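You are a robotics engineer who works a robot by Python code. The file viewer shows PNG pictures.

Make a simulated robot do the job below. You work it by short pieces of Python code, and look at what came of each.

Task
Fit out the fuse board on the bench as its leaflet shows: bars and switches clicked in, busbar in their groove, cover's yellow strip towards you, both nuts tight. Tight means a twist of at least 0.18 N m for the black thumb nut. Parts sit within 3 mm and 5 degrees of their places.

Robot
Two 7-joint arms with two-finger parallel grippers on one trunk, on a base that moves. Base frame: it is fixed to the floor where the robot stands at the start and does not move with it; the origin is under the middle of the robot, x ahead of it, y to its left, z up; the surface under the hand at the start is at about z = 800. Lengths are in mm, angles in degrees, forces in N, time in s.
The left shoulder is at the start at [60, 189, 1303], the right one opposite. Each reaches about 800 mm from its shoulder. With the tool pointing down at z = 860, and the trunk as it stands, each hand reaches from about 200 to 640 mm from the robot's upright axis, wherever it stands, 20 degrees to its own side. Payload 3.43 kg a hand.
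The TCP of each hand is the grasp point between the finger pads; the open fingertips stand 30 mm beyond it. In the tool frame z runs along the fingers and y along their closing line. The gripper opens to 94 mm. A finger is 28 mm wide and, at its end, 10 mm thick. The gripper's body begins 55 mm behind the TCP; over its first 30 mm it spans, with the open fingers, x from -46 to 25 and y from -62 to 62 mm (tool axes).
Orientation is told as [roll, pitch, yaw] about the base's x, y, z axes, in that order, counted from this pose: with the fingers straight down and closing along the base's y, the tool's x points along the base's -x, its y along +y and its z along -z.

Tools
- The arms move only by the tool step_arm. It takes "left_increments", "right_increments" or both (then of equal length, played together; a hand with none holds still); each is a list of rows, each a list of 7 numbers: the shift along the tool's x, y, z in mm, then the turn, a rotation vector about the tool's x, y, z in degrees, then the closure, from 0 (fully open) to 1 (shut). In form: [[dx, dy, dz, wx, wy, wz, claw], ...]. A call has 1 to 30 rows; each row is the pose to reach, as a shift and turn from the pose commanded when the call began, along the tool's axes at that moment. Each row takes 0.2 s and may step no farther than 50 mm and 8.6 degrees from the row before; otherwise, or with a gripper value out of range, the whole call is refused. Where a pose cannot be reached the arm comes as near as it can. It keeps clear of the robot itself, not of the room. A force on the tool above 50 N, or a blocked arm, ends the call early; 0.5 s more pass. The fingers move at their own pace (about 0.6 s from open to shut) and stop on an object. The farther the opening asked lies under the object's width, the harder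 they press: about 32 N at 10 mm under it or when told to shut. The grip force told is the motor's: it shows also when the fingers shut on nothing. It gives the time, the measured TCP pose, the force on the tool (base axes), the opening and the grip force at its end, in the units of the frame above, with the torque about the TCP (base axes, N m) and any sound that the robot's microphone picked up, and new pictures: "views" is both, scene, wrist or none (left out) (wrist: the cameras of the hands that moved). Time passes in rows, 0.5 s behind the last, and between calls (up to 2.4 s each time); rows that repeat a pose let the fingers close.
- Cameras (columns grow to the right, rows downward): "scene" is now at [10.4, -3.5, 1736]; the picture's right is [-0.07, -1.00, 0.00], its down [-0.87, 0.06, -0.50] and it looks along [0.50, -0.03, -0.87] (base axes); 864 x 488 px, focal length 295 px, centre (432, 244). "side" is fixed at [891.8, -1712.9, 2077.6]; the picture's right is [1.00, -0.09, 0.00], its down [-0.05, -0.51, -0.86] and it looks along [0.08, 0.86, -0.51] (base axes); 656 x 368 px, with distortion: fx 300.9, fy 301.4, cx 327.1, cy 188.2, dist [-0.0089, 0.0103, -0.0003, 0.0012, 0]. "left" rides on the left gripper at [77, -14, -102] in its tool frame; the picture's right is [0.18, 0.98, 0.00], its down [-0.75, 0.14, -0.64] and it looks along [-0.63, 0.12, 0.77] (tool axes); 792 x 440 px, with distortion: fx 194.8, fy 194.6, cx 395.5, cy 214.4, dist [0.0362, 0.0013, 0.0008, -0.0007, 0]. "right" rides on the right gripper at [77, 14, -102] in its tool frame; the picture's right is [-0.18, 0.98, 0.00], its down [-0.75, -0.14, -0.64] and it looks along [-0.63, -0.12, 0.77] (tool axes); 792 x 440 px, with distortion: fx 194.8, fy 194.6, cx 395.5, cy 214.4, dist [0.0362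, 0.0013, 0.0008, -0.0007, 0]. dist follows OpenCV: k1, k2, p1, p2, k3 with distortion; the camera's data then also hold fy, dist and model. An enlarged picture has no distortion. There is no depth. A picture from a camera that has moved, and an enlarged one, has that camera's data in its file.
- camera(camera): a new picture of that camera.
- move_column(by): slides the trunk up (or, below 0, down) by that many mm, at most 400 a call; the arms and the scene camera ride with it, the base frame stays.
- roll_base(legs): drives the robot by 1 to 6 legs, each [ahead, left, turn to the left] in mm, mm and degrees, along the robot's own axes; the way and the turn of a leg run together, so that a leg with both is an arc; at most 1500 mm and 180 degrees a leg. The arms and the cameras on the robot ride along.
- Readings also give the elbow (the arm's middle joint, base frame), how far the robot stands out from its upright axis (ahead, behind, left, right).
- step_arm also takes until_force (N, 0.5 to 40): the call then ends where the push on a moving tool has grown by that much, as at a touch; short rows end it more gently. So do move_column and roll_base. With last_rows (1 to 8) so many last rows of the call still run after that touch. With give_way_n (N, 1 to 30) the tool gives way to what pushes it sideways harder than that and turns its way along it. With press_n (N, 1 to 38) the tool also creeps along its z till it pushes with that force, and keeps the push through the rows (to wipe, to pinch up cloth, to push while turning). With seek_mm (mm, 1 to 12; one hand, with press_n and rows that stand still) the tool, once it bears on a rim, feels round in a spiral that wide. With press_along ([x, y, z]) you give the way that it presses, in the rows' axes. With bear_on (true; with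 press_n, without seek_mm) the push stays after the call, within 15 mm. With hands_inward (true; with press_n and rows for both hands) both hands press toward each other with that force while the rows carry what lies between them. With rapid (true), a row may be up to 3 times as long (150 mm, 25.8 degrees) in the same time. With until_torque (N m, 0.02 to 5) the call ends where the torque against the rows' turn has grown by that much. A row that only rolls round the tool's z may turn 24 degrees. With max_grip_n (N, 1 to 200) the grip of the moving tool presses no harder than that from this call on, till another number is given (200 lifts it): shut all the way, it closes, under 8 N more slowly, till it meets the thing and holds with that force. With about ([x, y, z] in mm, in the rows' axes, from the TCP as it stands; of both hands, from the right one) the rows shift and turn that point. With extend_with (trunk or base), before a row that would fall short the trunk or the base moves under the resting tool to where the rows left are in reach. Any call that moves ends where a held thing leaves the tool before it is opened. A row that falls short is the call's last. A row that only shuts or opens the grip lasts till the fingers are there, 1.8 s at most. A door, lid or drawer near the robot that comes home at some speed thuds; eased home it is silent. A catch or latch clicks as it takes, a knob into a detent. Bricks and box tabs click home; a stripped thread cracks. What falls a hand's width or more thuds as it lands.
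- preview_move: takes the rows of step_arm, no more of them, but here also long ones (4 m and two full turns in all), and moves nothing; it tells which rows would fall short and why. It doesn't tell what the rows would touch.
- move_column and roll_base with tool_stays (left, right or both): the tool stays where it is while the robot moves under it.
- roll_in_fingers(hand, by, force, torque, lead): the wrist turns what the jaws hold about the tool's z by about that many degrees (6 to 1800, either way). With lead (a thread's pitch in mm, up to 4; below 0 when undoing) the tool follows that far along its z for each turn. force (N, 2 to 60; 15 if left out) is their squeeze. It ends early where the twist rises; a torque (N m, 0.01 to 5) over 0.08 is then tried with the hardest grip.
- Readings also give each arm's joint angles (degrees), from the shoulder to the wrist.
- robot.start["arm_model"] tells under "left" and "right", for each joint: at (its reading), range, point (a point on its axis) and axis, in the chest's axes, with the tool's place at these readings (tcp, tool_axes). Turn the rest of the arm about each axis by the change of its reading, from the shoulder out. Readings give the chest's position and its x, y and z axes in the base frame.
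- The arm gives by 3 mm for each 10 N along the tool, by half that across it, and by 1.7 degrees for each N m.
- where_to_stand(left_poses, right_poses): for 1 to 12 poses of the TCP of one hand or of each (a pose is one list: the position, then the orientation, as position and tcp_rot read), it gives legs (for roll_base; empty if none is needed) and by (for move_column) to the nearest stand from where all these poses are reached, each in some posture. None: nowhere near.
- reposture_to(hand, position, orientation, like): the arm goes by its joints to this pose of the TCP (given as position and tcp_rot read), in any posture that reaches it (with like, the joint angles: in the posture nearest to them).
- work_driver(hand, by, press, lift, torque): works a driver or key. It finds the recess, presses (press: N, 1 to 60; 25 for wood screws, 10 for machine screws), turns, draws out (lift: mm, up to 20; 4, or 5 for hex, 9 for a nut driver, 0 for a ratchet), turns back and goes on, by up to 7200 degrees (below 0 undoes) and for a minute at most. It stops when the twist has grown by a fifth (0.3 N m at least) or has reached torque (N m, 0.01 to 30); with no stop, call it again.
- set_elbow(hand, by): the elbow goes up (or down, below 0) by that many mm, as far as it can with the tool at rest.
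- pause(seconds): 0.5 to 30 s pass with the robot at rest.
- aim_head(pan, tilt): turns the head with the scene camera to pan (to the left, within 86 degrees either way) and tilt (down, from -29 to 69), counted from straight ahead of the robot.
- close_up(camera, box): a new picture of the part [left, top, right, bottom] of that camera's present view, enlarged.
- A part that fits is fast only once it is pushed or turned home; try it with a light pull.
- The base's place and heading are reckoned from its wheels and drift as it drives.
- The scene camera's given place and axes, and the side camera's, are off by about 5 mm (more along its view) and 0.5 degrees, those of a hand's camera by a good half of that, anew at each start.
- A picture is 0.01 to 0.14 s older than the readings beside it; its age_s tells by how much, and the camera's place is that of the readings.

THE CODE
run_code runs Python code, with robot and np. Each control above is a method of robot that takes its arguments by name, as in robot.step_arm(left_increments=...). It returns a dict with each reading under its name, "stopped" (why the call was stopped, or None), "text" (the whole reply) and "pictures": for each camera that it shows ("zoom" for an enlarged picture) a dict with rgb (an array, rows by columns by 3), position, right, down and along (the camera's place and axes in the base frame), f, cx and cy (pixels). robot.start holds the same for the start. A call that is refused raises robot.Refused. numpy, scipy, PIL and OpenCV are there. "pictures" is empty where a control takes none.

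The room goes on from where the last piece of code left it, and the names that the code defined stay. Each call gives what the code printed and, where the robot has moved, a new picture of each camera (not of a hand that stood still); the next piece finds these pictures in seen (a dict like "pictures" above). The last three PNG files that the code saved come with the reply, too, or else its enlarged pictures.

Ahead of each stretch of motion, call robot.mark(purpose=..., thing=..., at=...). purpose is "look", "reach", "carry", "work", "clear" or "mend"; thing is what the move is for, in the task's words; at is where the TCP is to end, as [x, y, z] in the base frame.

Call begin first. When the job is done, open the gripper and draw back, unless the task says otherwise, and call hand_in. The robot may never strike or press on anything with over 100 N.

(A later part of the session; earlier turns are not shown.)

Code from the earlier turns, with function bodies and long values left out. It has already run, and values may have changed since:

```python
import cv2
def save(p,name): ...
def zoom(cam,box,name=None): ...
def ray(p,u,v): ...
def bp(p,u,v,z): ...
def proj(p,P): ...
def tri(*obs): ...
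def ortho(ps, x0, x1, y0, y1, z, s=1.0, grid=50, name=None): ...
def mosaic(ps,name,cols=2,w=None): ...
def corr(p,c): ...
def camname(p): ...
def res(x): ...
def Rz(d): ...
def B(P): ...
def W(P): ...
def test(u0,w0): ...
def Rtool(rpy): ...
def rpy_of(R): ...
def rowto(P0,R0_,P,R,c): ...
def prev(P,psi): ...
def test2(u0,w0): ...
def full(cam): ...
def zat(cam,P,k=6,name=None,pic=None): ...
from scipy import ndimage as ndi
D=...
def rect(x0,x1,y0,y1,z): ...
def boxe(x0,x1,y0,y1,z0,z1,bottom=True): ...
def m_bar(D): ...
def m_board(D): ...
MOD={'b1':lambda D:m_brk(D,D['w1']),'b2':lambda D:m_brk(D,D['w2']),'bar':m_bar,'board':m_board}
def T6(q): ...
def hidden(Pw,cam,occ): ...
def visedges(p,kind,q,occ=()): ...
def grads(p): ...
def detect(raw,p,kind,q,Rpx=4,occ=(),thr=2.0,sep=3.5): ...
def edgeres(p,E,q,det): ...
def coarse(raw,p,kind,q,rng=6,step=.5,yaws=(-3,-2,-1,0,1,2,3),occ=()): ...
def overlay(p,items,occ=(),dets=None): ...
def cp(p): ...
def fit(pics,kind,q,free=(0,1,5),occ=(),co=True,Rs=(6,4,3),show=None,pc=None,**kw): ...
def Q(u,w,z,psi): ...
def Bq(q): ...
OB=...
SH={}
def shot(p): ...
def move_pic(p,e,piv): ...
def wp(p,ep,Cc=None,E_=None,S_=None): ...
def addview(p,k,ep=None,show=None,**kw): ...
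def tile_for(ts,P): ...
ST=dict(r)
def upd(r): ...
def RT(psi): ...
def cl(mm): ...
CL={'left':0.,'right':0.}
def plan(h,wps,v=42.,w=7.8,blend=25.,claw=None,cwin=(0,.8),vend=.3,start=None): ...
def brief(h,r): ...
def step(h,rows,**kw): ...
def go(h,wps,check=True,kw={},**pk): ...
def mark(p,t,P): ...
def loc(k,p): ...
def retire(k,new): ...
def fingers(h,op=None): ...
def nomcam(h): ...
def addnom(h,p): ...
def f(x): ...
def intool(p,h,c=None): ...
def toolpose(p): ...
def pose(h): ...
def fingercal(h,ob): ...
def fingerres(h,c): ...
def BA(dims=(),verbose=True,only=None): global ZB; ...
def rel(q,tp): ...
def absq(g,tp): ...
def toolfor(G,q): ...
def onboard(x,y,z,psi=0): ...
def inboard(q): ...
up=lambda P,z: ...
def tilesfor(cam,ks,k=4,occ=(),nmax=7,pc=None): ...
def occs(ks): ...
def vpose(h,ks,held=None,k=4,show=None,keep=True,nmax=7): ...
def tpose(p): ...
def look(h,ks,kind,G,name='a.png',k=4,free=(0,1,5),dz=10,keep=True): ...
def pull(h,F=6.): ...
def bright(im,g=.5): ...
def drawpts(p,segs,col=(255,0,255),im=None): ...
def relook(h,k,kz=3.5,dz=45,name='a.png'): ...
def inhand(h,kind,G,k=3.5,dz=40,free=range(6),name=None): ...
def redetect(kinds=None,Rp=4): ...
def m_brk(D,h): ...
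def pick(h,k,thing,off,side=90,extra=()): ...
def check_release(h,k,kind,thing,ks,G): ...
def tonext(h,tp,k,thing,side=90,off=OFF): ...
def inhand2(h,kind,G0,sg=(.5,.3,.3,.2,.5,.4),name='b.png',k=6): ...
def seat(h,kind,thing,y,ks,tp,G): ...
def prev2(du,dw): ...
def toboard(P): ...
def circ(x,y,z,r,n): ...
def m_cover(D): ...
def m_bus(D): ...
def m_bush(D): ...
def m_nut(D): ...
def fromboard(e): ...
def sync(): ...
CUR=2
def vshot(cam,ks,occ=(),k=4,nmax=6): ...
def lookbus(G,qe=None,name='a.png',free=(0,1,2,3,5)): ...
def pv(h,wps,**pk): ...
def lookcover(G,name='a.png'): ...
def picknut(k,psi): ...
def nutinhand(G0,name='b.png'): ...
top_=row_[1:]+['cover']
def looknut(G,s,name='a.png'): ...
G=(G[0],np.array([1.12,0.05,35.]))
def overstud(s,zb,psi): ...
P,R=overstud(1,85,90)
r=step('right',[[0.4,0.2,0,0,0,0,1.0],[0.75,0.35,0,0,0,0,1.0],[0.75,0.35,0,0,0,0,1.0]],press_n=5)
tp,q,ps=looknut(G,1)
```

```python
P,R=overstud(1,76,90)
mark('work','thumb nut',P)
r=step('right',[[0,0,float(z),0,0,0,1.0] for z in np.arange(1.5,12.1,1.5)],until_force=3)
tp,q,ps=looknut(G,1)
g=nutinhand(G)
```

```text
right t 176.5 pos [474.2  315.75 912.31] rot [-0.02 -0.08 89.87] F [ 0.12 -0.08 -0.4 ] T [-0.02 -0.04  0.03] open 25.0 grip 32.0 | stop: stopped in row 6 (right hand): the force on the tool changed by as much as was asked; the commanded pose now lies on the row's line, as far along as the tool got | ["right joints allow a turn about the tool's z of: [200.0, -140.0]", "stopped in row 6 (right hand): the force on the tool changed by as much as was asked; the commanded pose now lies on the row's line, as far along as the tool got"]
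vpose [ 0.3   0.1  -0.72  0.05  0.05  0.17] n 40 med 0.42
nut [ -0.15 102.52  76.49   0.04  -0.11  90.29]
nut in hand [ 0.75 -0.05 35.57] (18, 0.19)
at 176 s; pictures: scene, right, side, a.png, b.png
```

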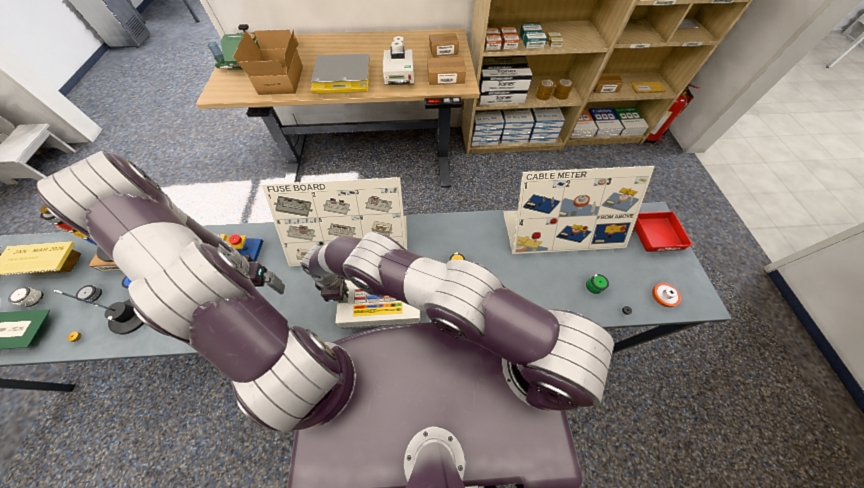

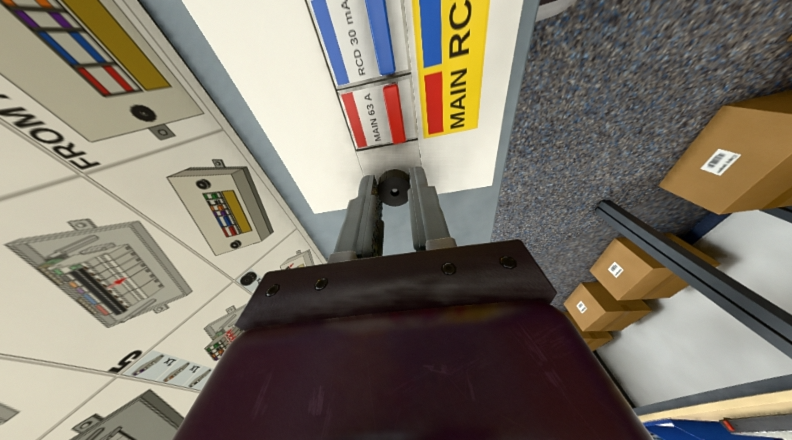

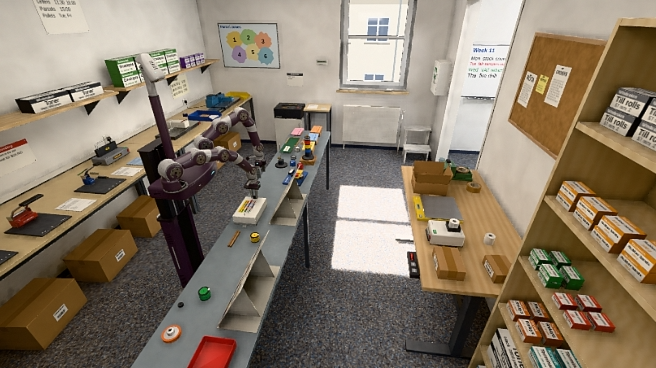

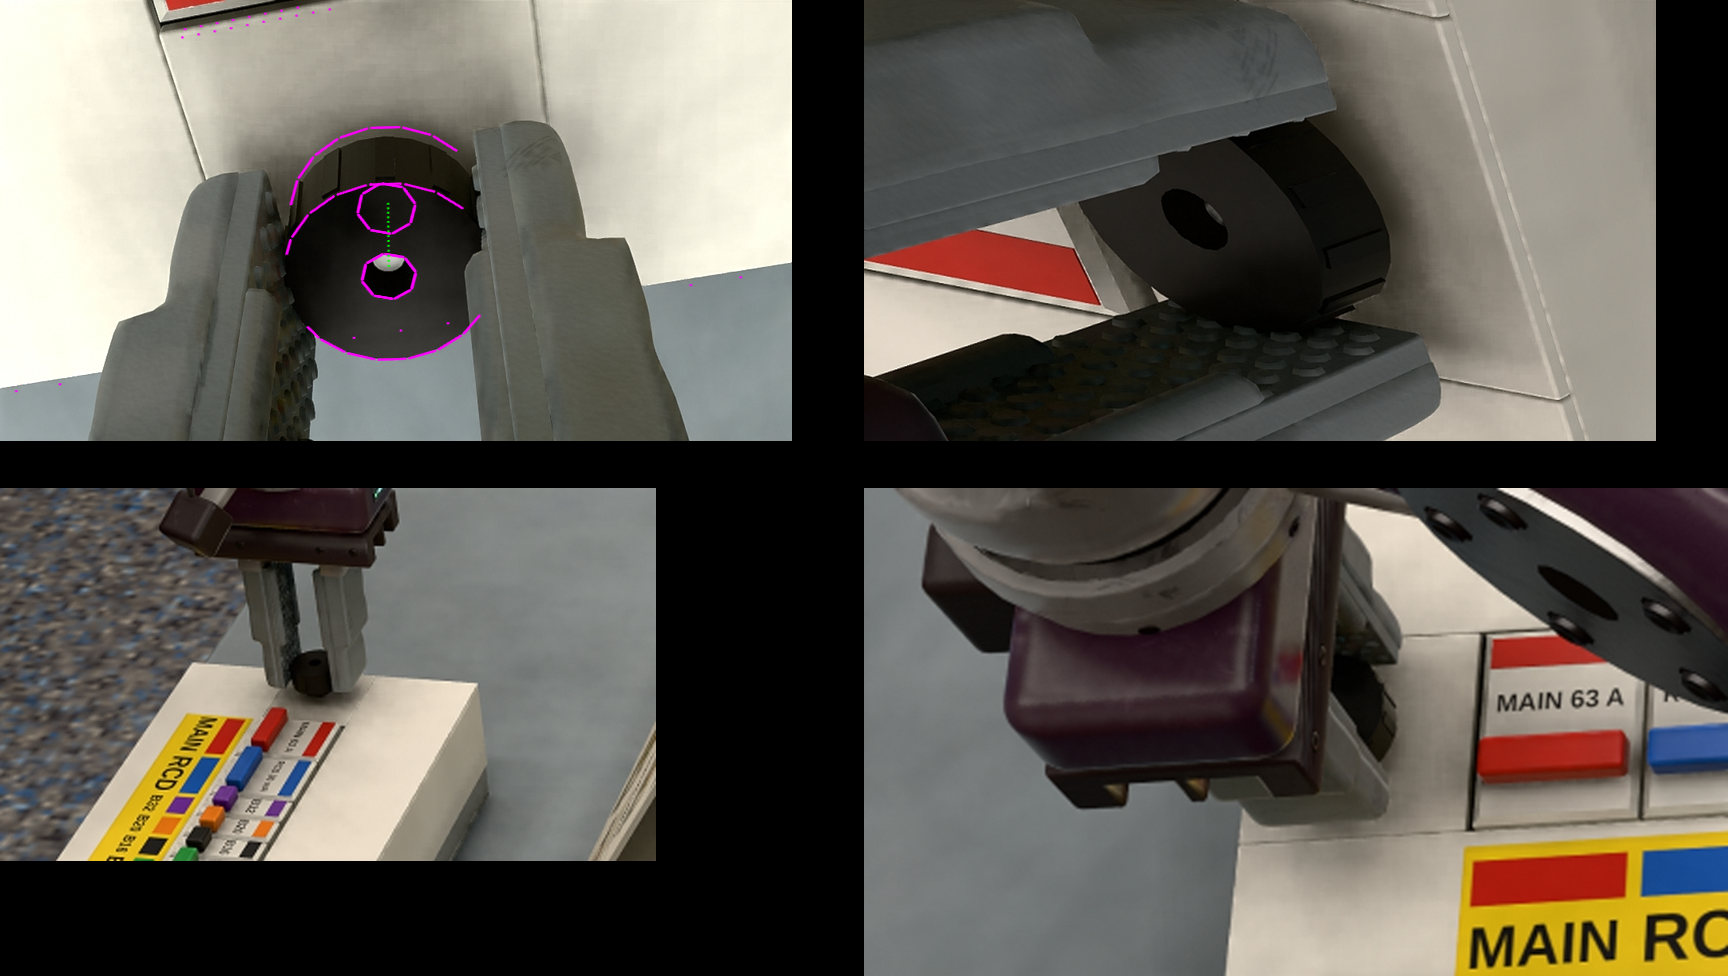

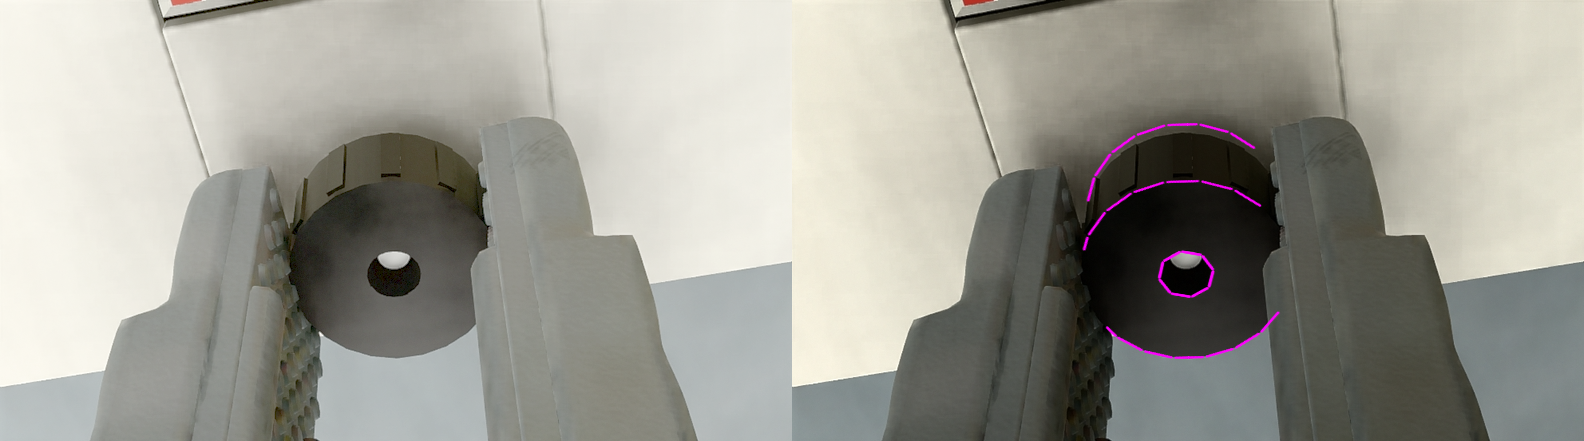

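```python
print(toboard(tp[0]))
```

```text
[ -0.08 103.57 111.49]
at 176 s; pictures: none, as the robot has not moved
```

```python
def holecentre(p,uv,rad=45):
    g=p['rgb'].astype(float).mean(2);g=ndi.gaussian_filter(g,1.2);pts=[]
    for t in np.radians(np.arange(0,360,6)):
        rr=np.arange(rad*.3,rad,.25);v=ndi.map_coordinates(g,[uv[1]+rr*np.sin(t),uv[0]+rr*np.cos(t)],order=1);d=np.gradient(v)
        if v.max()>70: continue
        i=d.argmax();pts.append([uv[0]+rr[i]*np.cos(t),uv[1]+rr[i]*np.sin(t)])
    e=cv2.fitEllipse(np.array(pts,np.float32));return e
import cv2
e0=holecentre(ps[0],(388,276),38);e1=holecentre(ps[1],(1195-864,218),50);print(e0,e1)
X,res=tri((wp(ps[0],CUR),*e0[0]),(wp(ps[1],CUR),*e1[0]));print(toboard(X),res, tp[1].T@(X-tp[0]))
print(SH.get(shot(ps[1])))
im=drawpts(wp(ps[1],CUR),[(loc('board',[0.15,104.15,70.3]),loc('board',[0.15,104.15,91.2]))],(0,255,0),overlay(wp(ps[1],CUR),[('nut',q),OB['cover']],fingers('right')))
save(im,'b.png')
```

```text
((387.9849853515625, 276.0848388671875), (45.040462493896484, 52.74881362915039), 90.03660583496094) ((328.4974060058594, 218.9678192138672), (39.038814544677734, 81.3001480102539), 133.47193908691406)
[  0.11 103.16  90.  ] [0.1, 0.1] [ 0.46 -0.2  21.49]
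[ 0.47  0.24 -0.45 -0.06 -0.03  0.11]
at 176 s; pictures: b.png
```

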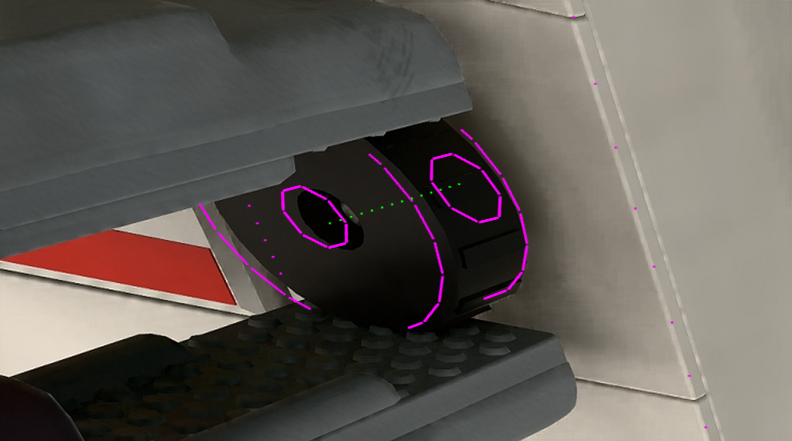

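```python
print(top_)
k=[x for x in top_ if 'ain' in x.lower()][0] if any('ain' in x.lower() for x in top_) else top_[0]
print(k,inboard(OB[k][1]));print(MOD[OB[k][0]](D)[1])
for kk in top_: print(kk,inboard(OB[kk][1]), MOD[OB[kk][0]](D)[1][-1])
p=zat('right',loc('board',[0,82,80]),4)
ci=lambda r,z:[(loc('board',[0.05+r*np.cos(t),103.6+r*np.sin(t),z]),loc('board',[0.05+r*np.cos(t+.2),103.6+r*np.sin(t+.2),z])) for t in np.arange(0,6.28,.2)]
im=drawpts(wp(p,CUR),ci(30.4,83),(0,255,0),overlay(wp(p,CUR),[OB[k]],fingers('right')))
save(im,'b.png')
```

```text
['main', 'rcd', 'b32', 'b20', 'b16', 'b6', 'cover']
main [ 0.17 56.12  6.64  0.11 -0.06 -0.14]
[[-40.96  40.96 -18.11  18.11   3.62  35.08]
 [-28.5   40.96 -18.11  18.11  34.08  47.1 ]
 [-40.96 -32.61 -18.11  18.11  34.08  47.1 ]
 [-22.56  22.56 -18.11  18.11  46.1   65.8 ]
 [-21.06  21.06 -16.61  16.61  46.1   67.3 ]
 [-40.96 -17.91 -18.11  18.11   0.     4.62]
 [ 17.91  40.96 -18.11  18.11   0.     4.62]
 [-15.    -4.   -17.11  17.11  65.8   74.8 ]]
main [ 0.17 56.12  6.64  0.11 -0.06 -0.14] [-15.    -4.   -17.11  17.11  65.8   74.8 ]
rcd [ 0.2  18.67  6.85 -0.19 -0.02  0.25] [-15.    -4.   -17.11  17.11  65.8   74.8 ]
b32 [ 0.09 -9.08  6.91  0.17  0.12  0.02] [-15.    -4.    -7.81   7.81  65.8   74.8 ]
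b20 [  0.12 -28.13   6.87  -0.3    0.11  -0.12] [-15.    -4.    -7.81   7.81  65.8   74.8 ]
b16 [  0.12 -46.5    6.88  -0.04   0.12  -0.24] [-15.    -4.    -7.81   7.81  65.8   74.8 ]
b6 [  0.19 -65.1    6.86   0.1    0.21   0.33] [-15.    -4.    -7.81   7.81  65.8   74.8 ]
cover [ 0.7  0.9 19.6  0.   0.   0.1] [ -79.9    79.9  -124.98 -121.98    0.     50.76]
at 176 s; pictures: b.png
```

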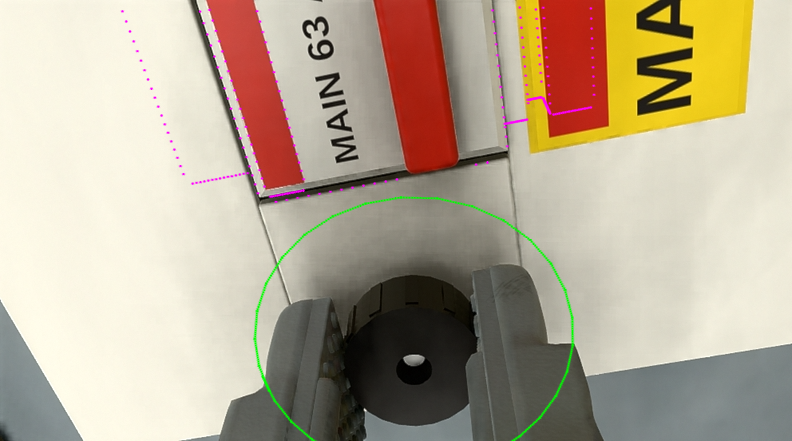

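```python
G=(G[0],np.array([0.46,-0.15,36.2]))
mark('work','thumb nut',tp[0])
rows=[[0,0,0,0,0,float(a),1.0] for a in (8,24,46,68,90,112,134,156,172,180)]
print(robot.preview_move(right_increments=rows)['text'])
r=step('right',rows,press_n=4,until_torque=0.15)
tp,q,ps=looknut(G,1);print(toboard(tp[0]))
g=nutinhand(G)
```

```text
every row is in reach
right t 178.9 pos [474.64 315.82 911.89] rot [  0.13   0.29 -90.27] F [ 0.05 -2.96  3.6 ] T [-0.14 -0.    0.  ] open 25.0 grip 32.3 | stop: None | ["right joints allow a turn about the tool's z of: [20.0, -320.0]"]
vpose [-0.38 -0.16 -1.12 -0.09  0.12  0.1 ] n 14 med 0.61
nut [ -0.04 103.49  74.62   0.03   0.17 -89.92]
[  0.09 102.92 110.82]
nut in hand [-2.22 -0.61 39.29] (20, 0.41)
at 179 s; pictures: scene, right, side, a.png, b.png
```

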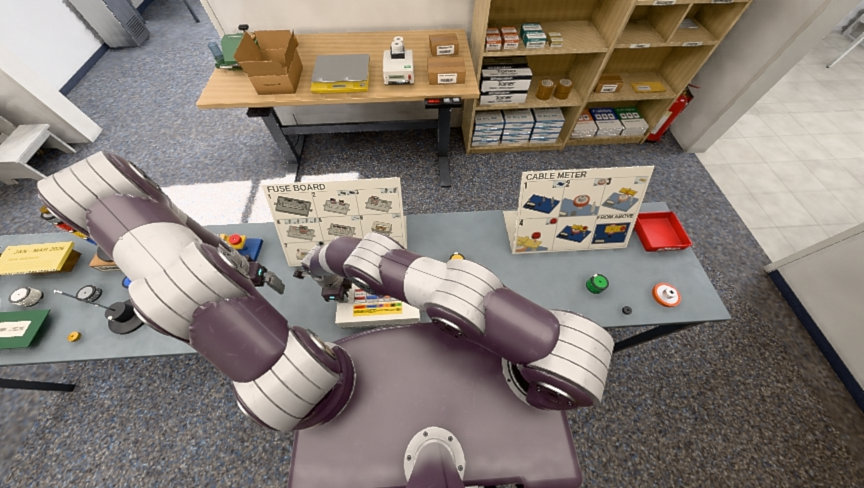

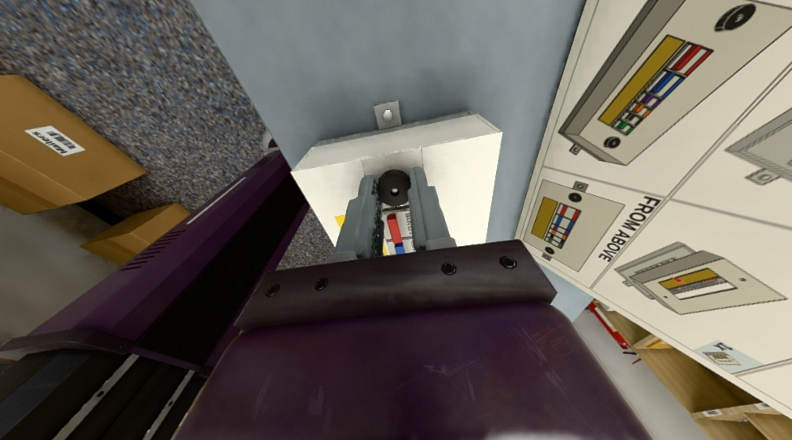

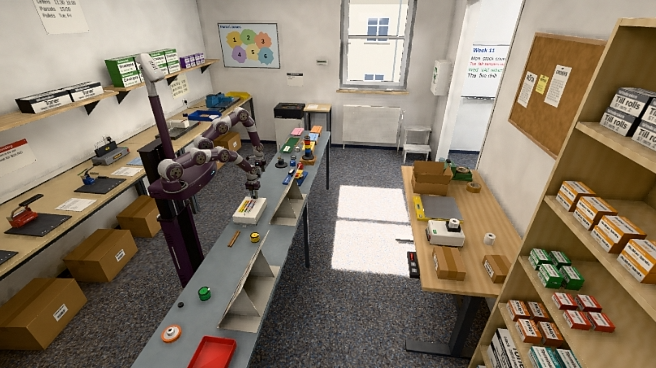

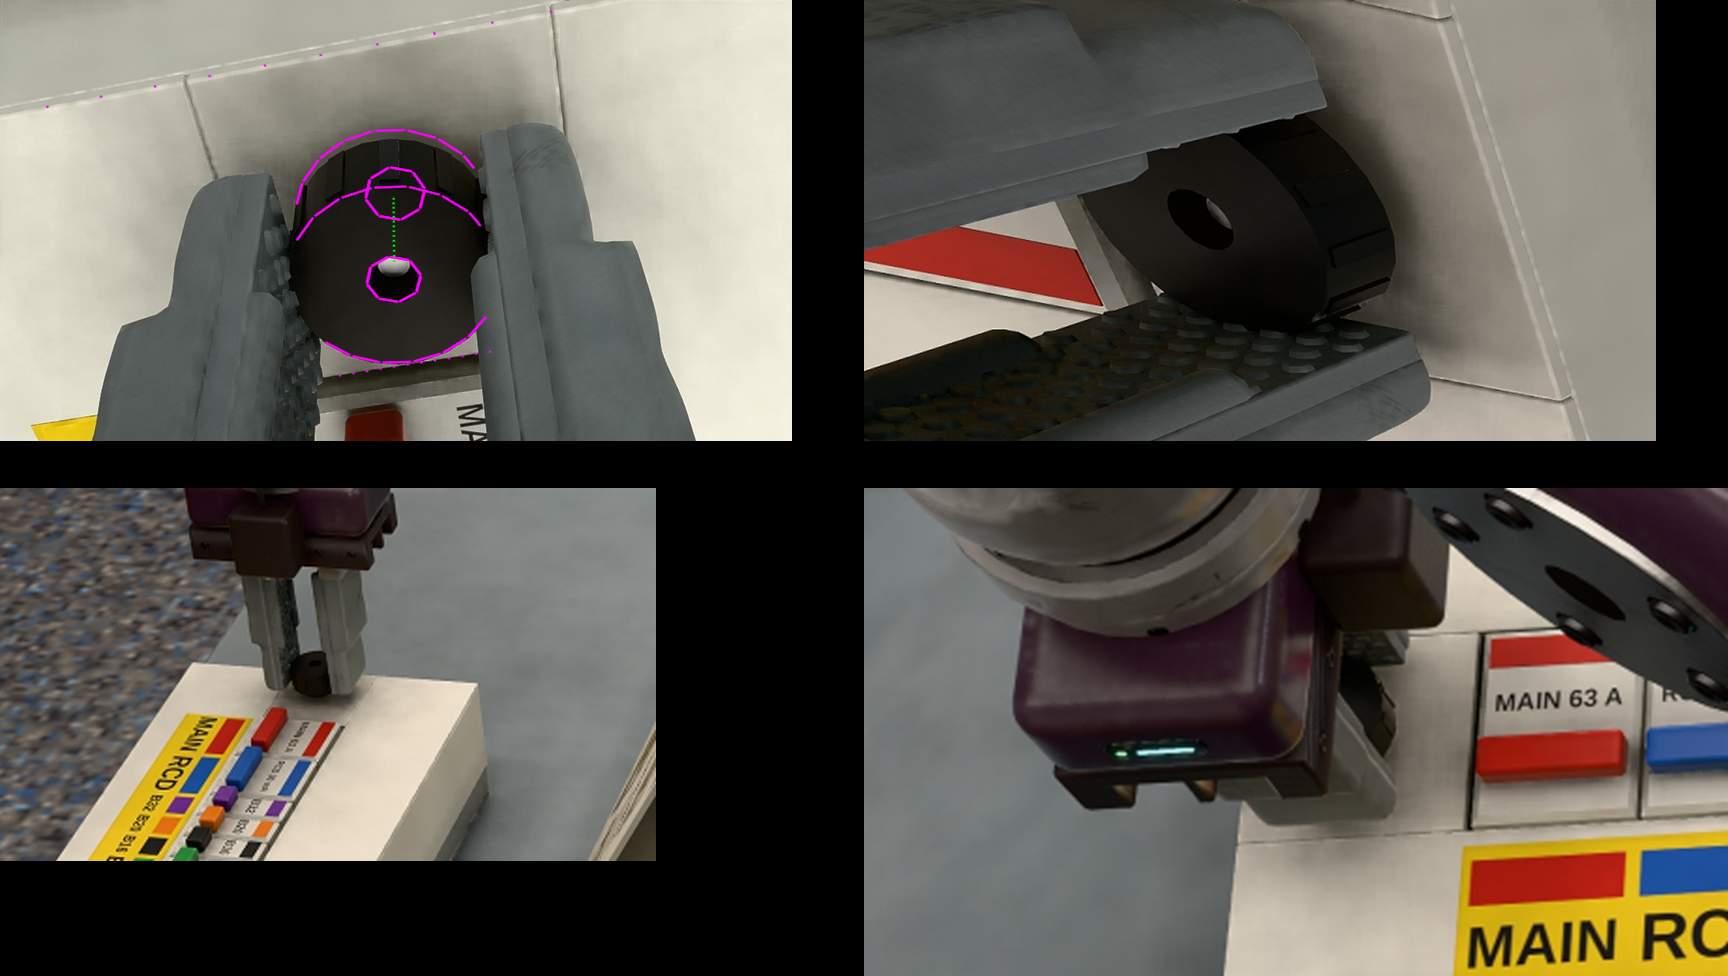

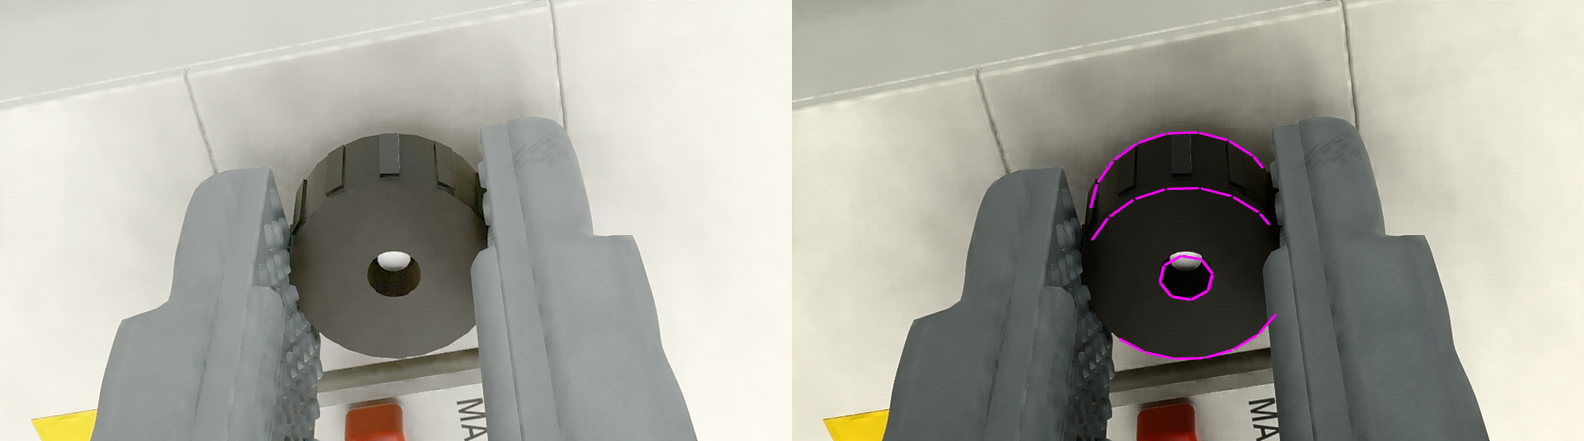

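```python
e1=holecentre(ps[1],(1198-864,219),50);print(e1)
mark('work','thumb nut',up(tp[0],-4.5))
r=upd(robot.roll_in_fingers(hand='right',by=1800,force=15,torque=0.26,lead=1.0))
print(r['text']);brief('right',r)
CL['right']=cl(r['right_opening'])
tp,q,ps=looknut(G,1);print(toboard(tp[0]))
```

```text
((334.1274719238281, 219.21217346191406), (38.69808578491211, 81.15797424316406), 133.298828125)
time_s: 184.1
left_position: [572.6, 400.6, 998.4]
left_tcp_rot: [0.1, -0.2, -12.5]
left_force: [-0.8, 0.0, -0.4]
left_torque: [-0.04, 0.0, 0.01]
left_opening: 93.9
left_gripper_force: 0.1
left_joint angles: [44.3, 53.5, 5.8, 107.8, 0.3, 12.6, -44.3]
left_elbow: [490.3, 351.1, 1464.5]
right_position: [531.5, 202.8, 911.2]
right_tcp_rot: [-0.4, -0.5, 76.9]
right_force: [-0.1, -1.1, 0.2]
right_torque: [0.01, -0.05, -0.01]
right_opening: 25.0
right_gripper_force: 15.6
right_joint angles: [-58.0, 80.4, 12.0, 47.3, -0.1, 39.6, -31.7]
right_elbow: [386.5, 59.1, 1300.9]
trunk travel left (down, up): [-889.0, 101.0]
robot x, y, heading: [146.6, 31.1, -13.0]
stands out: [386.0, 246.0, 516.0, 276.0]
chest position: [151.2, 34.5, 1316.0]
chest axes: [[0.9751, -0.2218, -0.0013], [0.2218, 0.9751, -0.0022], [0.0018, 0.0018, 1.0]]
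head pan, tilt: [-3.7, 60.2]
fingers rolled: 0.0
strokes: 1
stopped: it has come off its thread and is still held
right t 184.1 pos [474.73 313.25 911.59] rot [-0.35 -0.37 89.66] F [ 0.14 -1.1   0.2 ] T [ 0.02 -0.05 -0.01] open 25.0 grip 15.6 | stop: it has come off its thread and is still held | ['fingers rolled: 0.0', 'strokes: 1', 'stopped: it has come off its thread and is still held']
vpose [ 0.03  1.19 -0.96  0.09  0.12  0.08] n 29 med 0.28
nut [  0.26 101.93  74.36  -0.22  -0.43  89.98]
[ -0.03 102.11 110.56]
at 184 s; pictures: scene, right, side, a.png
```

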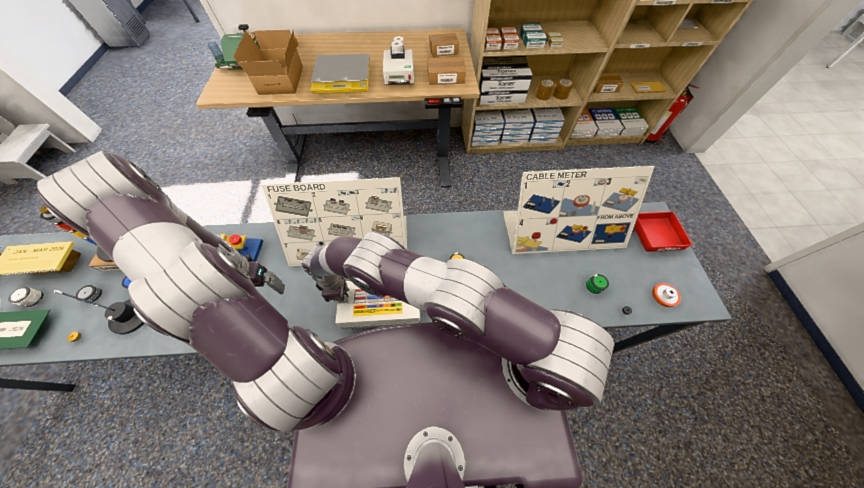

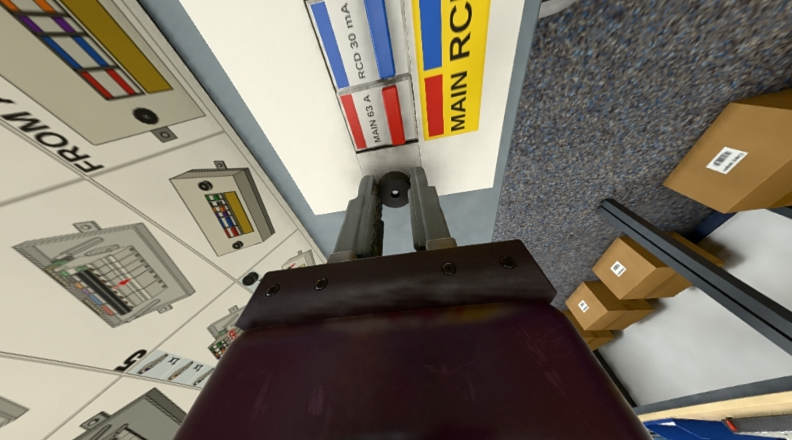

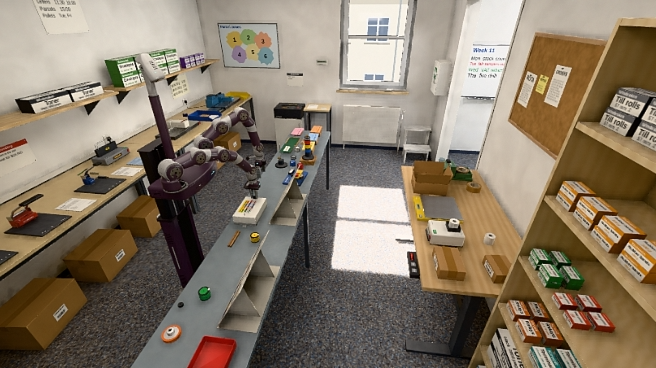

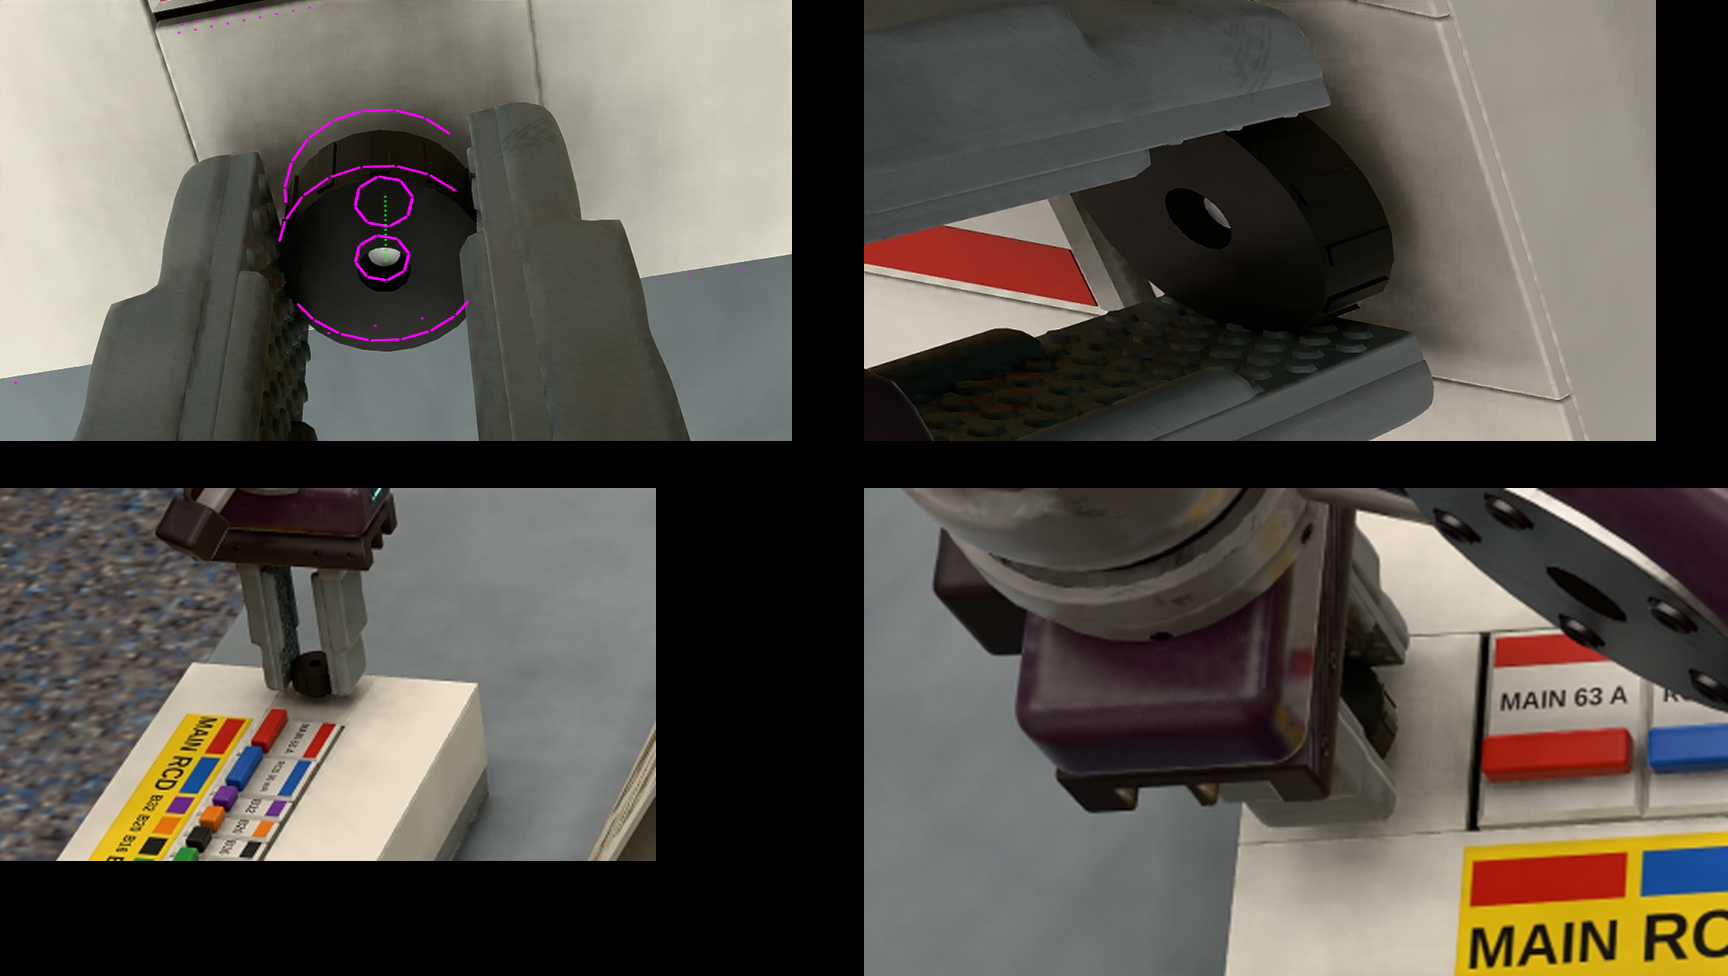

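```python
e1=holecentre(ps[1],(1198-864,218),50);e0=holecentre(ps[0],(384,268),38);print(e0,e1)
X,res=tri((wp(ps[0],CUR),*e0[0]),(wp(ps[1],CUR),*e1[0]));print(toboard(X),res, tp[1].T@(X-tp[0]))
pa=zat('side',loc('board',[0,0,75]),14);pb=zat('scene',loc('board',[0,30,75]),10);pc_=zat('right',loc('board',[0,45,75]),3);pd=zat('side',loc('board',[0,-120,30]),12)
obs=[OB[k] for k in top_]
mosaic([overlay(wp(p,CUR),obs+[OB['board']],occs(top_)) for p in (pa,pb,pc_,pd)],'a.png')
mosaic([pa,pb,pc_,pd],'b.png')
print(list(OB.keys()))
```

```text
((383.7371520996094, 269.3619079589844), (44.246673583984375, 52.813392639160156), 90.08403778076172) ((332.87628173828125, 218.1295623779297), (40.26335144042969, 79.50741577148438), 132.52285766601562)
[  0.22 103.19  89.5 ] [0.0, 0.0] [-0.92 -0.17 21.07]
['board', 'blue', 'green', 'main', 'rcd', 'b20', 'b32', 'b16', 'b6', 'blue0', 'blue1', 'green0', 'main0', 'rcd0', 'b320', '_h', 'b200', 'b160', 'cover', 'bus', 'nutA', 'nutB', 'b60', 'bus0', 'cover0', 'nutA0']
at 184 s; pictures: a.png, b.png
```

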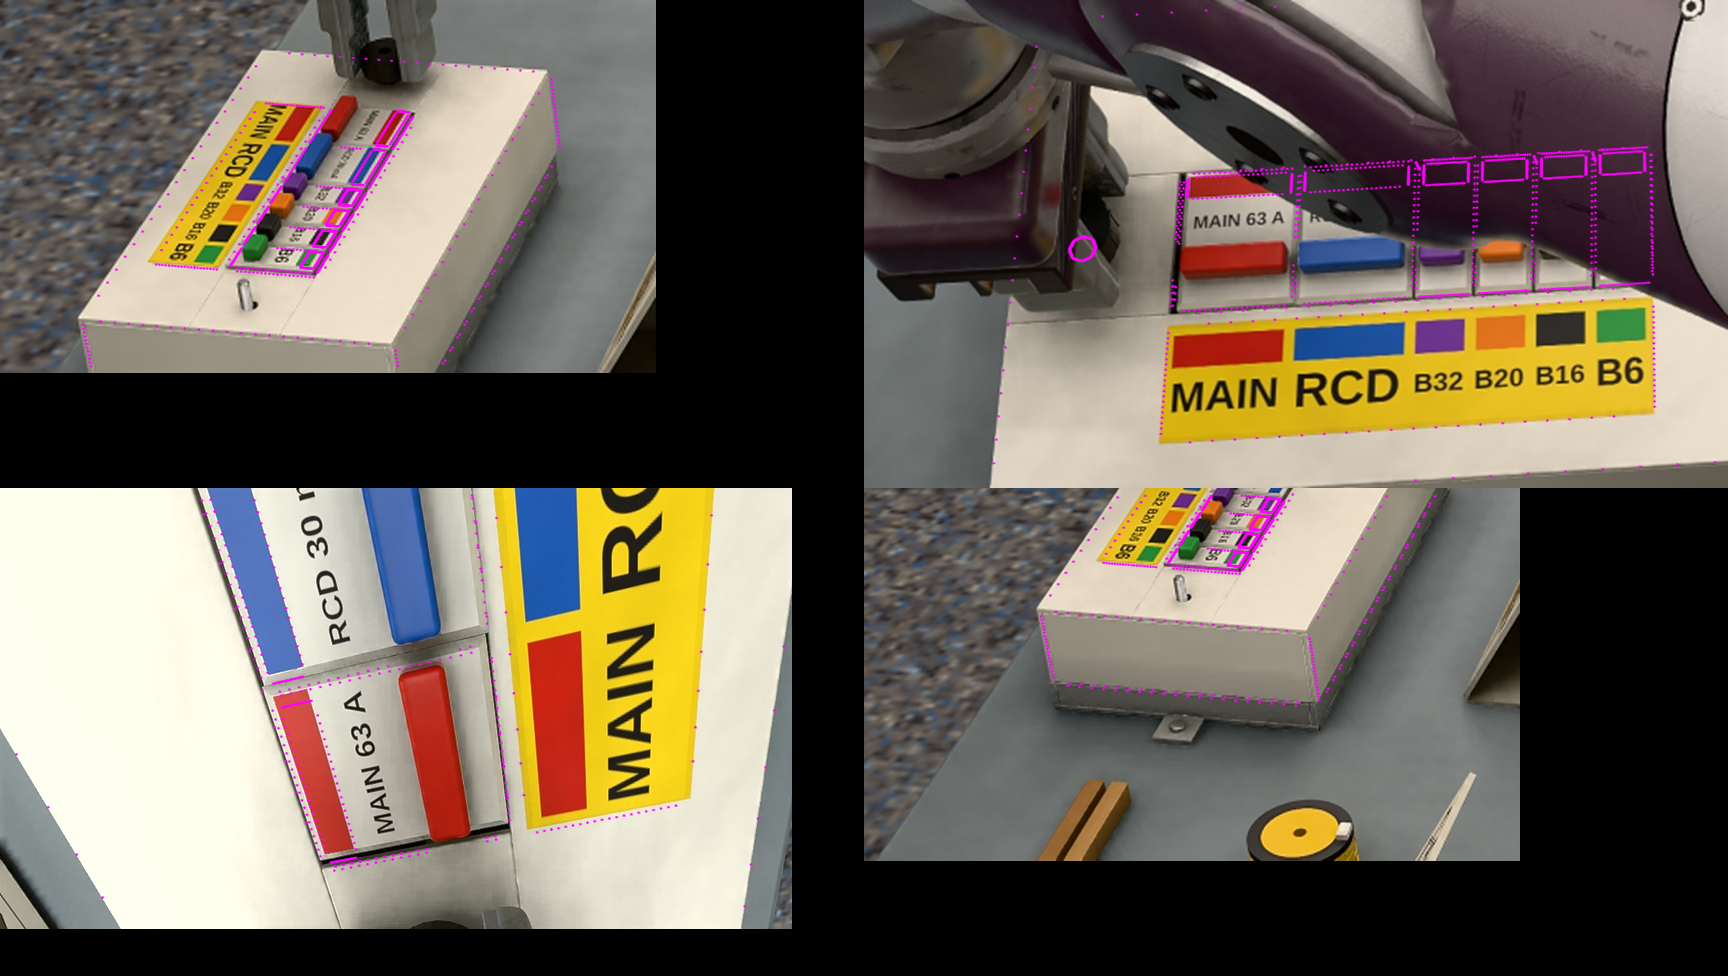

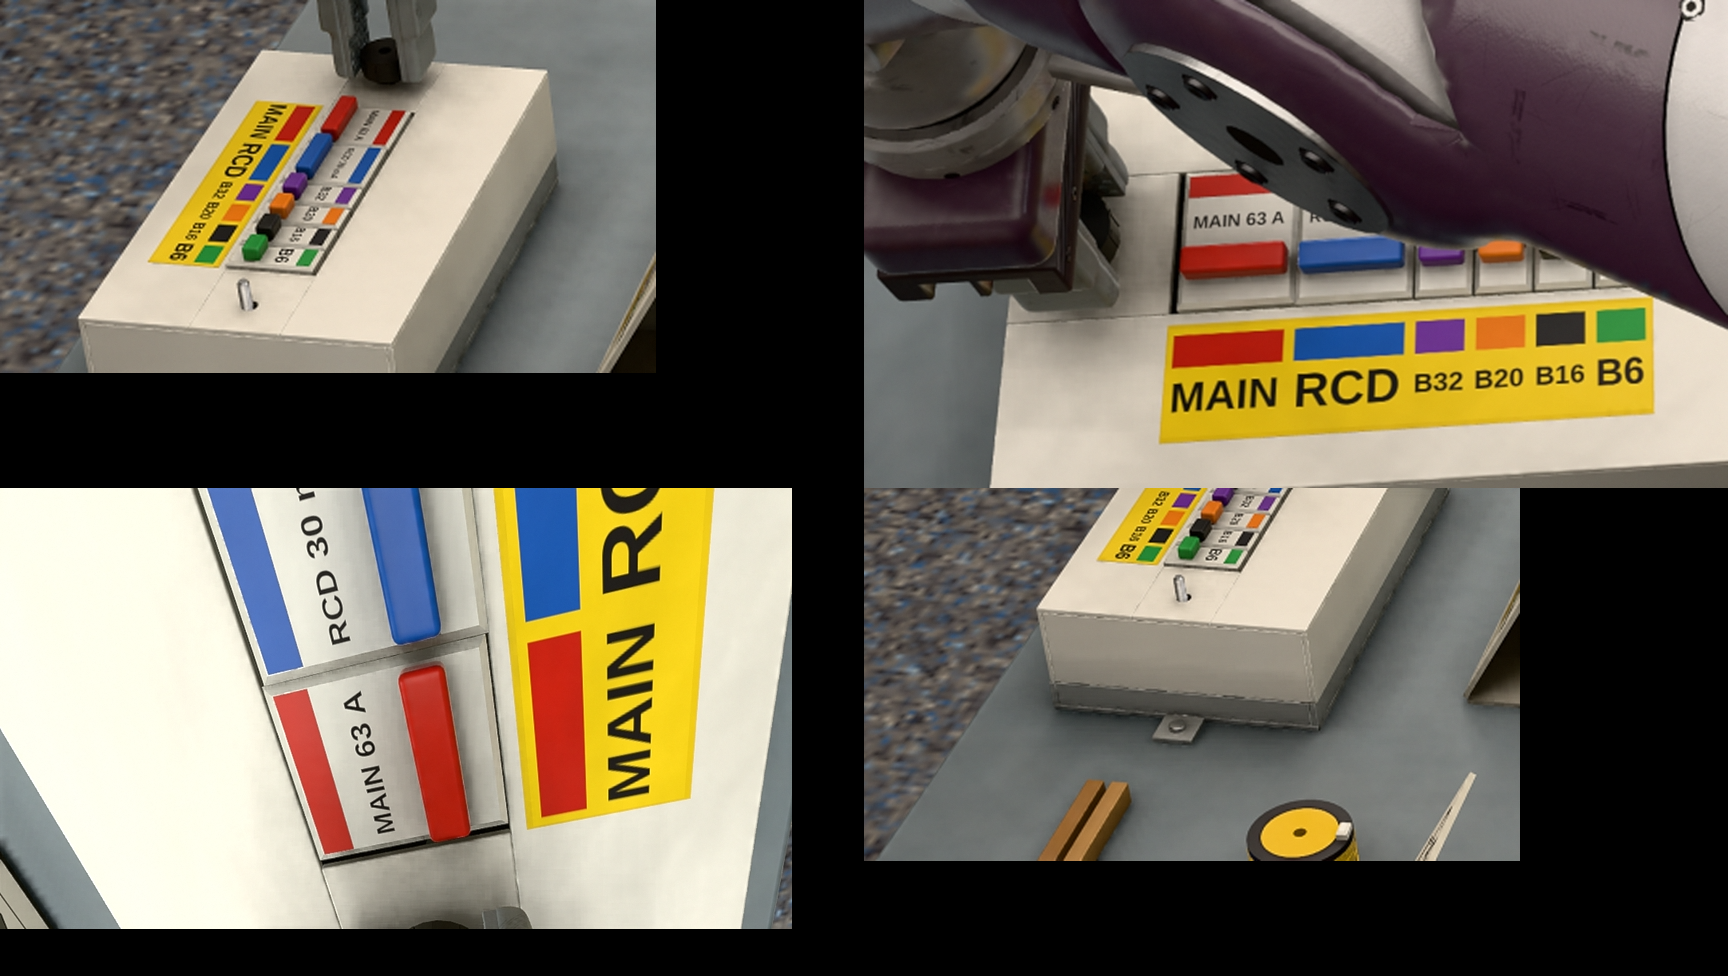

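```python
vshot('side',['cover'],occ=fingers('right'),k=10)
tp=vpose('right',['cover'],('nut',G),keep=False,k=3);print(toboard(tp[0]))
def fitsw(k,cams=('right','side'),free=(0,1,2),extra=[]):
    pics=[zat(c,loc(k,[0,0,66]),{'right':4,'left':6,'side':20,'scene':14}[c]) for c in cams];sh=[]
    q,i=fit(pics,OB[k][0],OB[k][1],free=free,occ=fingers('right')+occs([x for x in top_ if x!=k])+extra,co=False,Rs=(10,5,3),show=sh,pc=[wp(p,CUR) for p in pics])
    print(k,inboard(q),'was',inboard(OB[k][1]),i);return q,sh
shs=[]
for k in top_[:6]:
    q_,sh=fitsw(k,('right','side') if k in('main','rcd') else ('side',),free=(0,1,2) if k in('main','rcd') else (0,1));shs+=sh
mosaic(shs[:4],'a.png')
```

```text
vshot side [ 0.01  0.03 -0.09 -0.03 -0.02 -0.05] 14 0.15
vpose [ 0.18  2.16 -1.05  0.13  0.1   0.08] n 14 med 0.25
[ -0.1  103.17 110.53]
main [ 0.58 56.2   6.55  0.11 -0.06 -0.14] was [ 0.17 56.12  6.64  0.11 -0.06 -0.14] (13, 0.36)
rcd [ 0.16 18.23  6.7  -0.19 -0.02  0.25] was [ 0.2  18.67  6.85 -0.19 -0.02  0.25] (13, 0.13)
b32 [ 0.   -9.32  6.91  0.17  0.12  0.02] was [ 0.09 -9.08  6.91  0.17  0.12  0.02] (6, 0.12)
b20 [ -0.   -28.68   6.87  -0.3    0.11  -0.12] was [  0.12 -28.13   6.87  -0.3    0.11  -0.12] (6, 0.13)
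b16 [ -0.03 -46.67   6.88  -0.04   0.12  -0.24] was [  0.12 -46.5    6.88  -0.04   0.12  -0.24] (6, 0.1)
b6 [ -0.16 -65.01   6.86   0.1    0.21   0.33] was [  0.19 -65.1    6.86   0.1    0.21   0.33] (6, 0.12)
at 184 s; pictures: a.png
```

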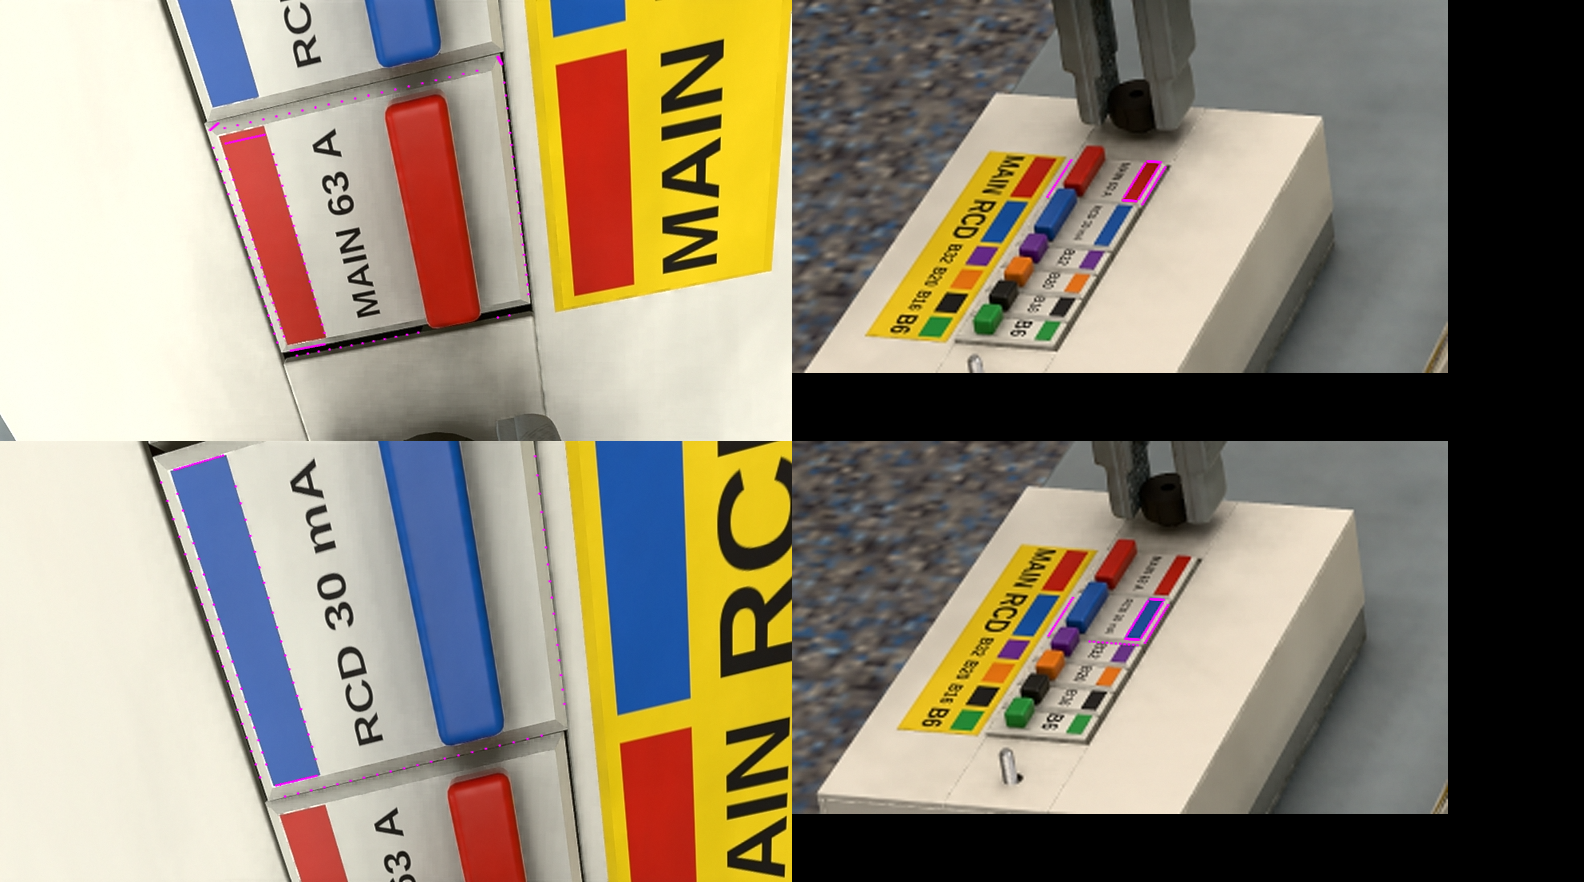

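```python
Pr,Rr=pose('right')
vshot('left',['cover'],occ=fingers('right')+fingers('left'),k=4)
k='main';q0=OB[k][1].copy();q0[:3]=loc(k,[0,-1.4,0])
pics=[zat('right',loc(k,[0,0,66]),6),zat('side',loc(k,[0,0,66]),24),zat('left',loc(k,[10,0,66]),8)]
for free in [(0,1,2),(0,1,2,3,4,5)]:
    sh=[]
    qm,i=fit(pics,OB[k][0],q0,free=free,occ=fingers('right')+occs([x for x in top_ if x!=k]),co=False,Rs=(4,3,3),show=sh,pc=[wp(p,CUR) for p in pics])
    print(inboard(qm),i)
mosaic(sh+[pics[0]],'a.png')
```

```text
vshot left [ 0.34 -0.06 -0.39 -0.   -0.03  0.15] 12 0.43
[ 0.52 55.13  6.55  0.11 -0.06 -0.14] (17, 0.3)
[ 0.11 54.95  6.66  0.04  0.31  0.26] (17, 0.16)
at 184 s; pictures: a.png
```

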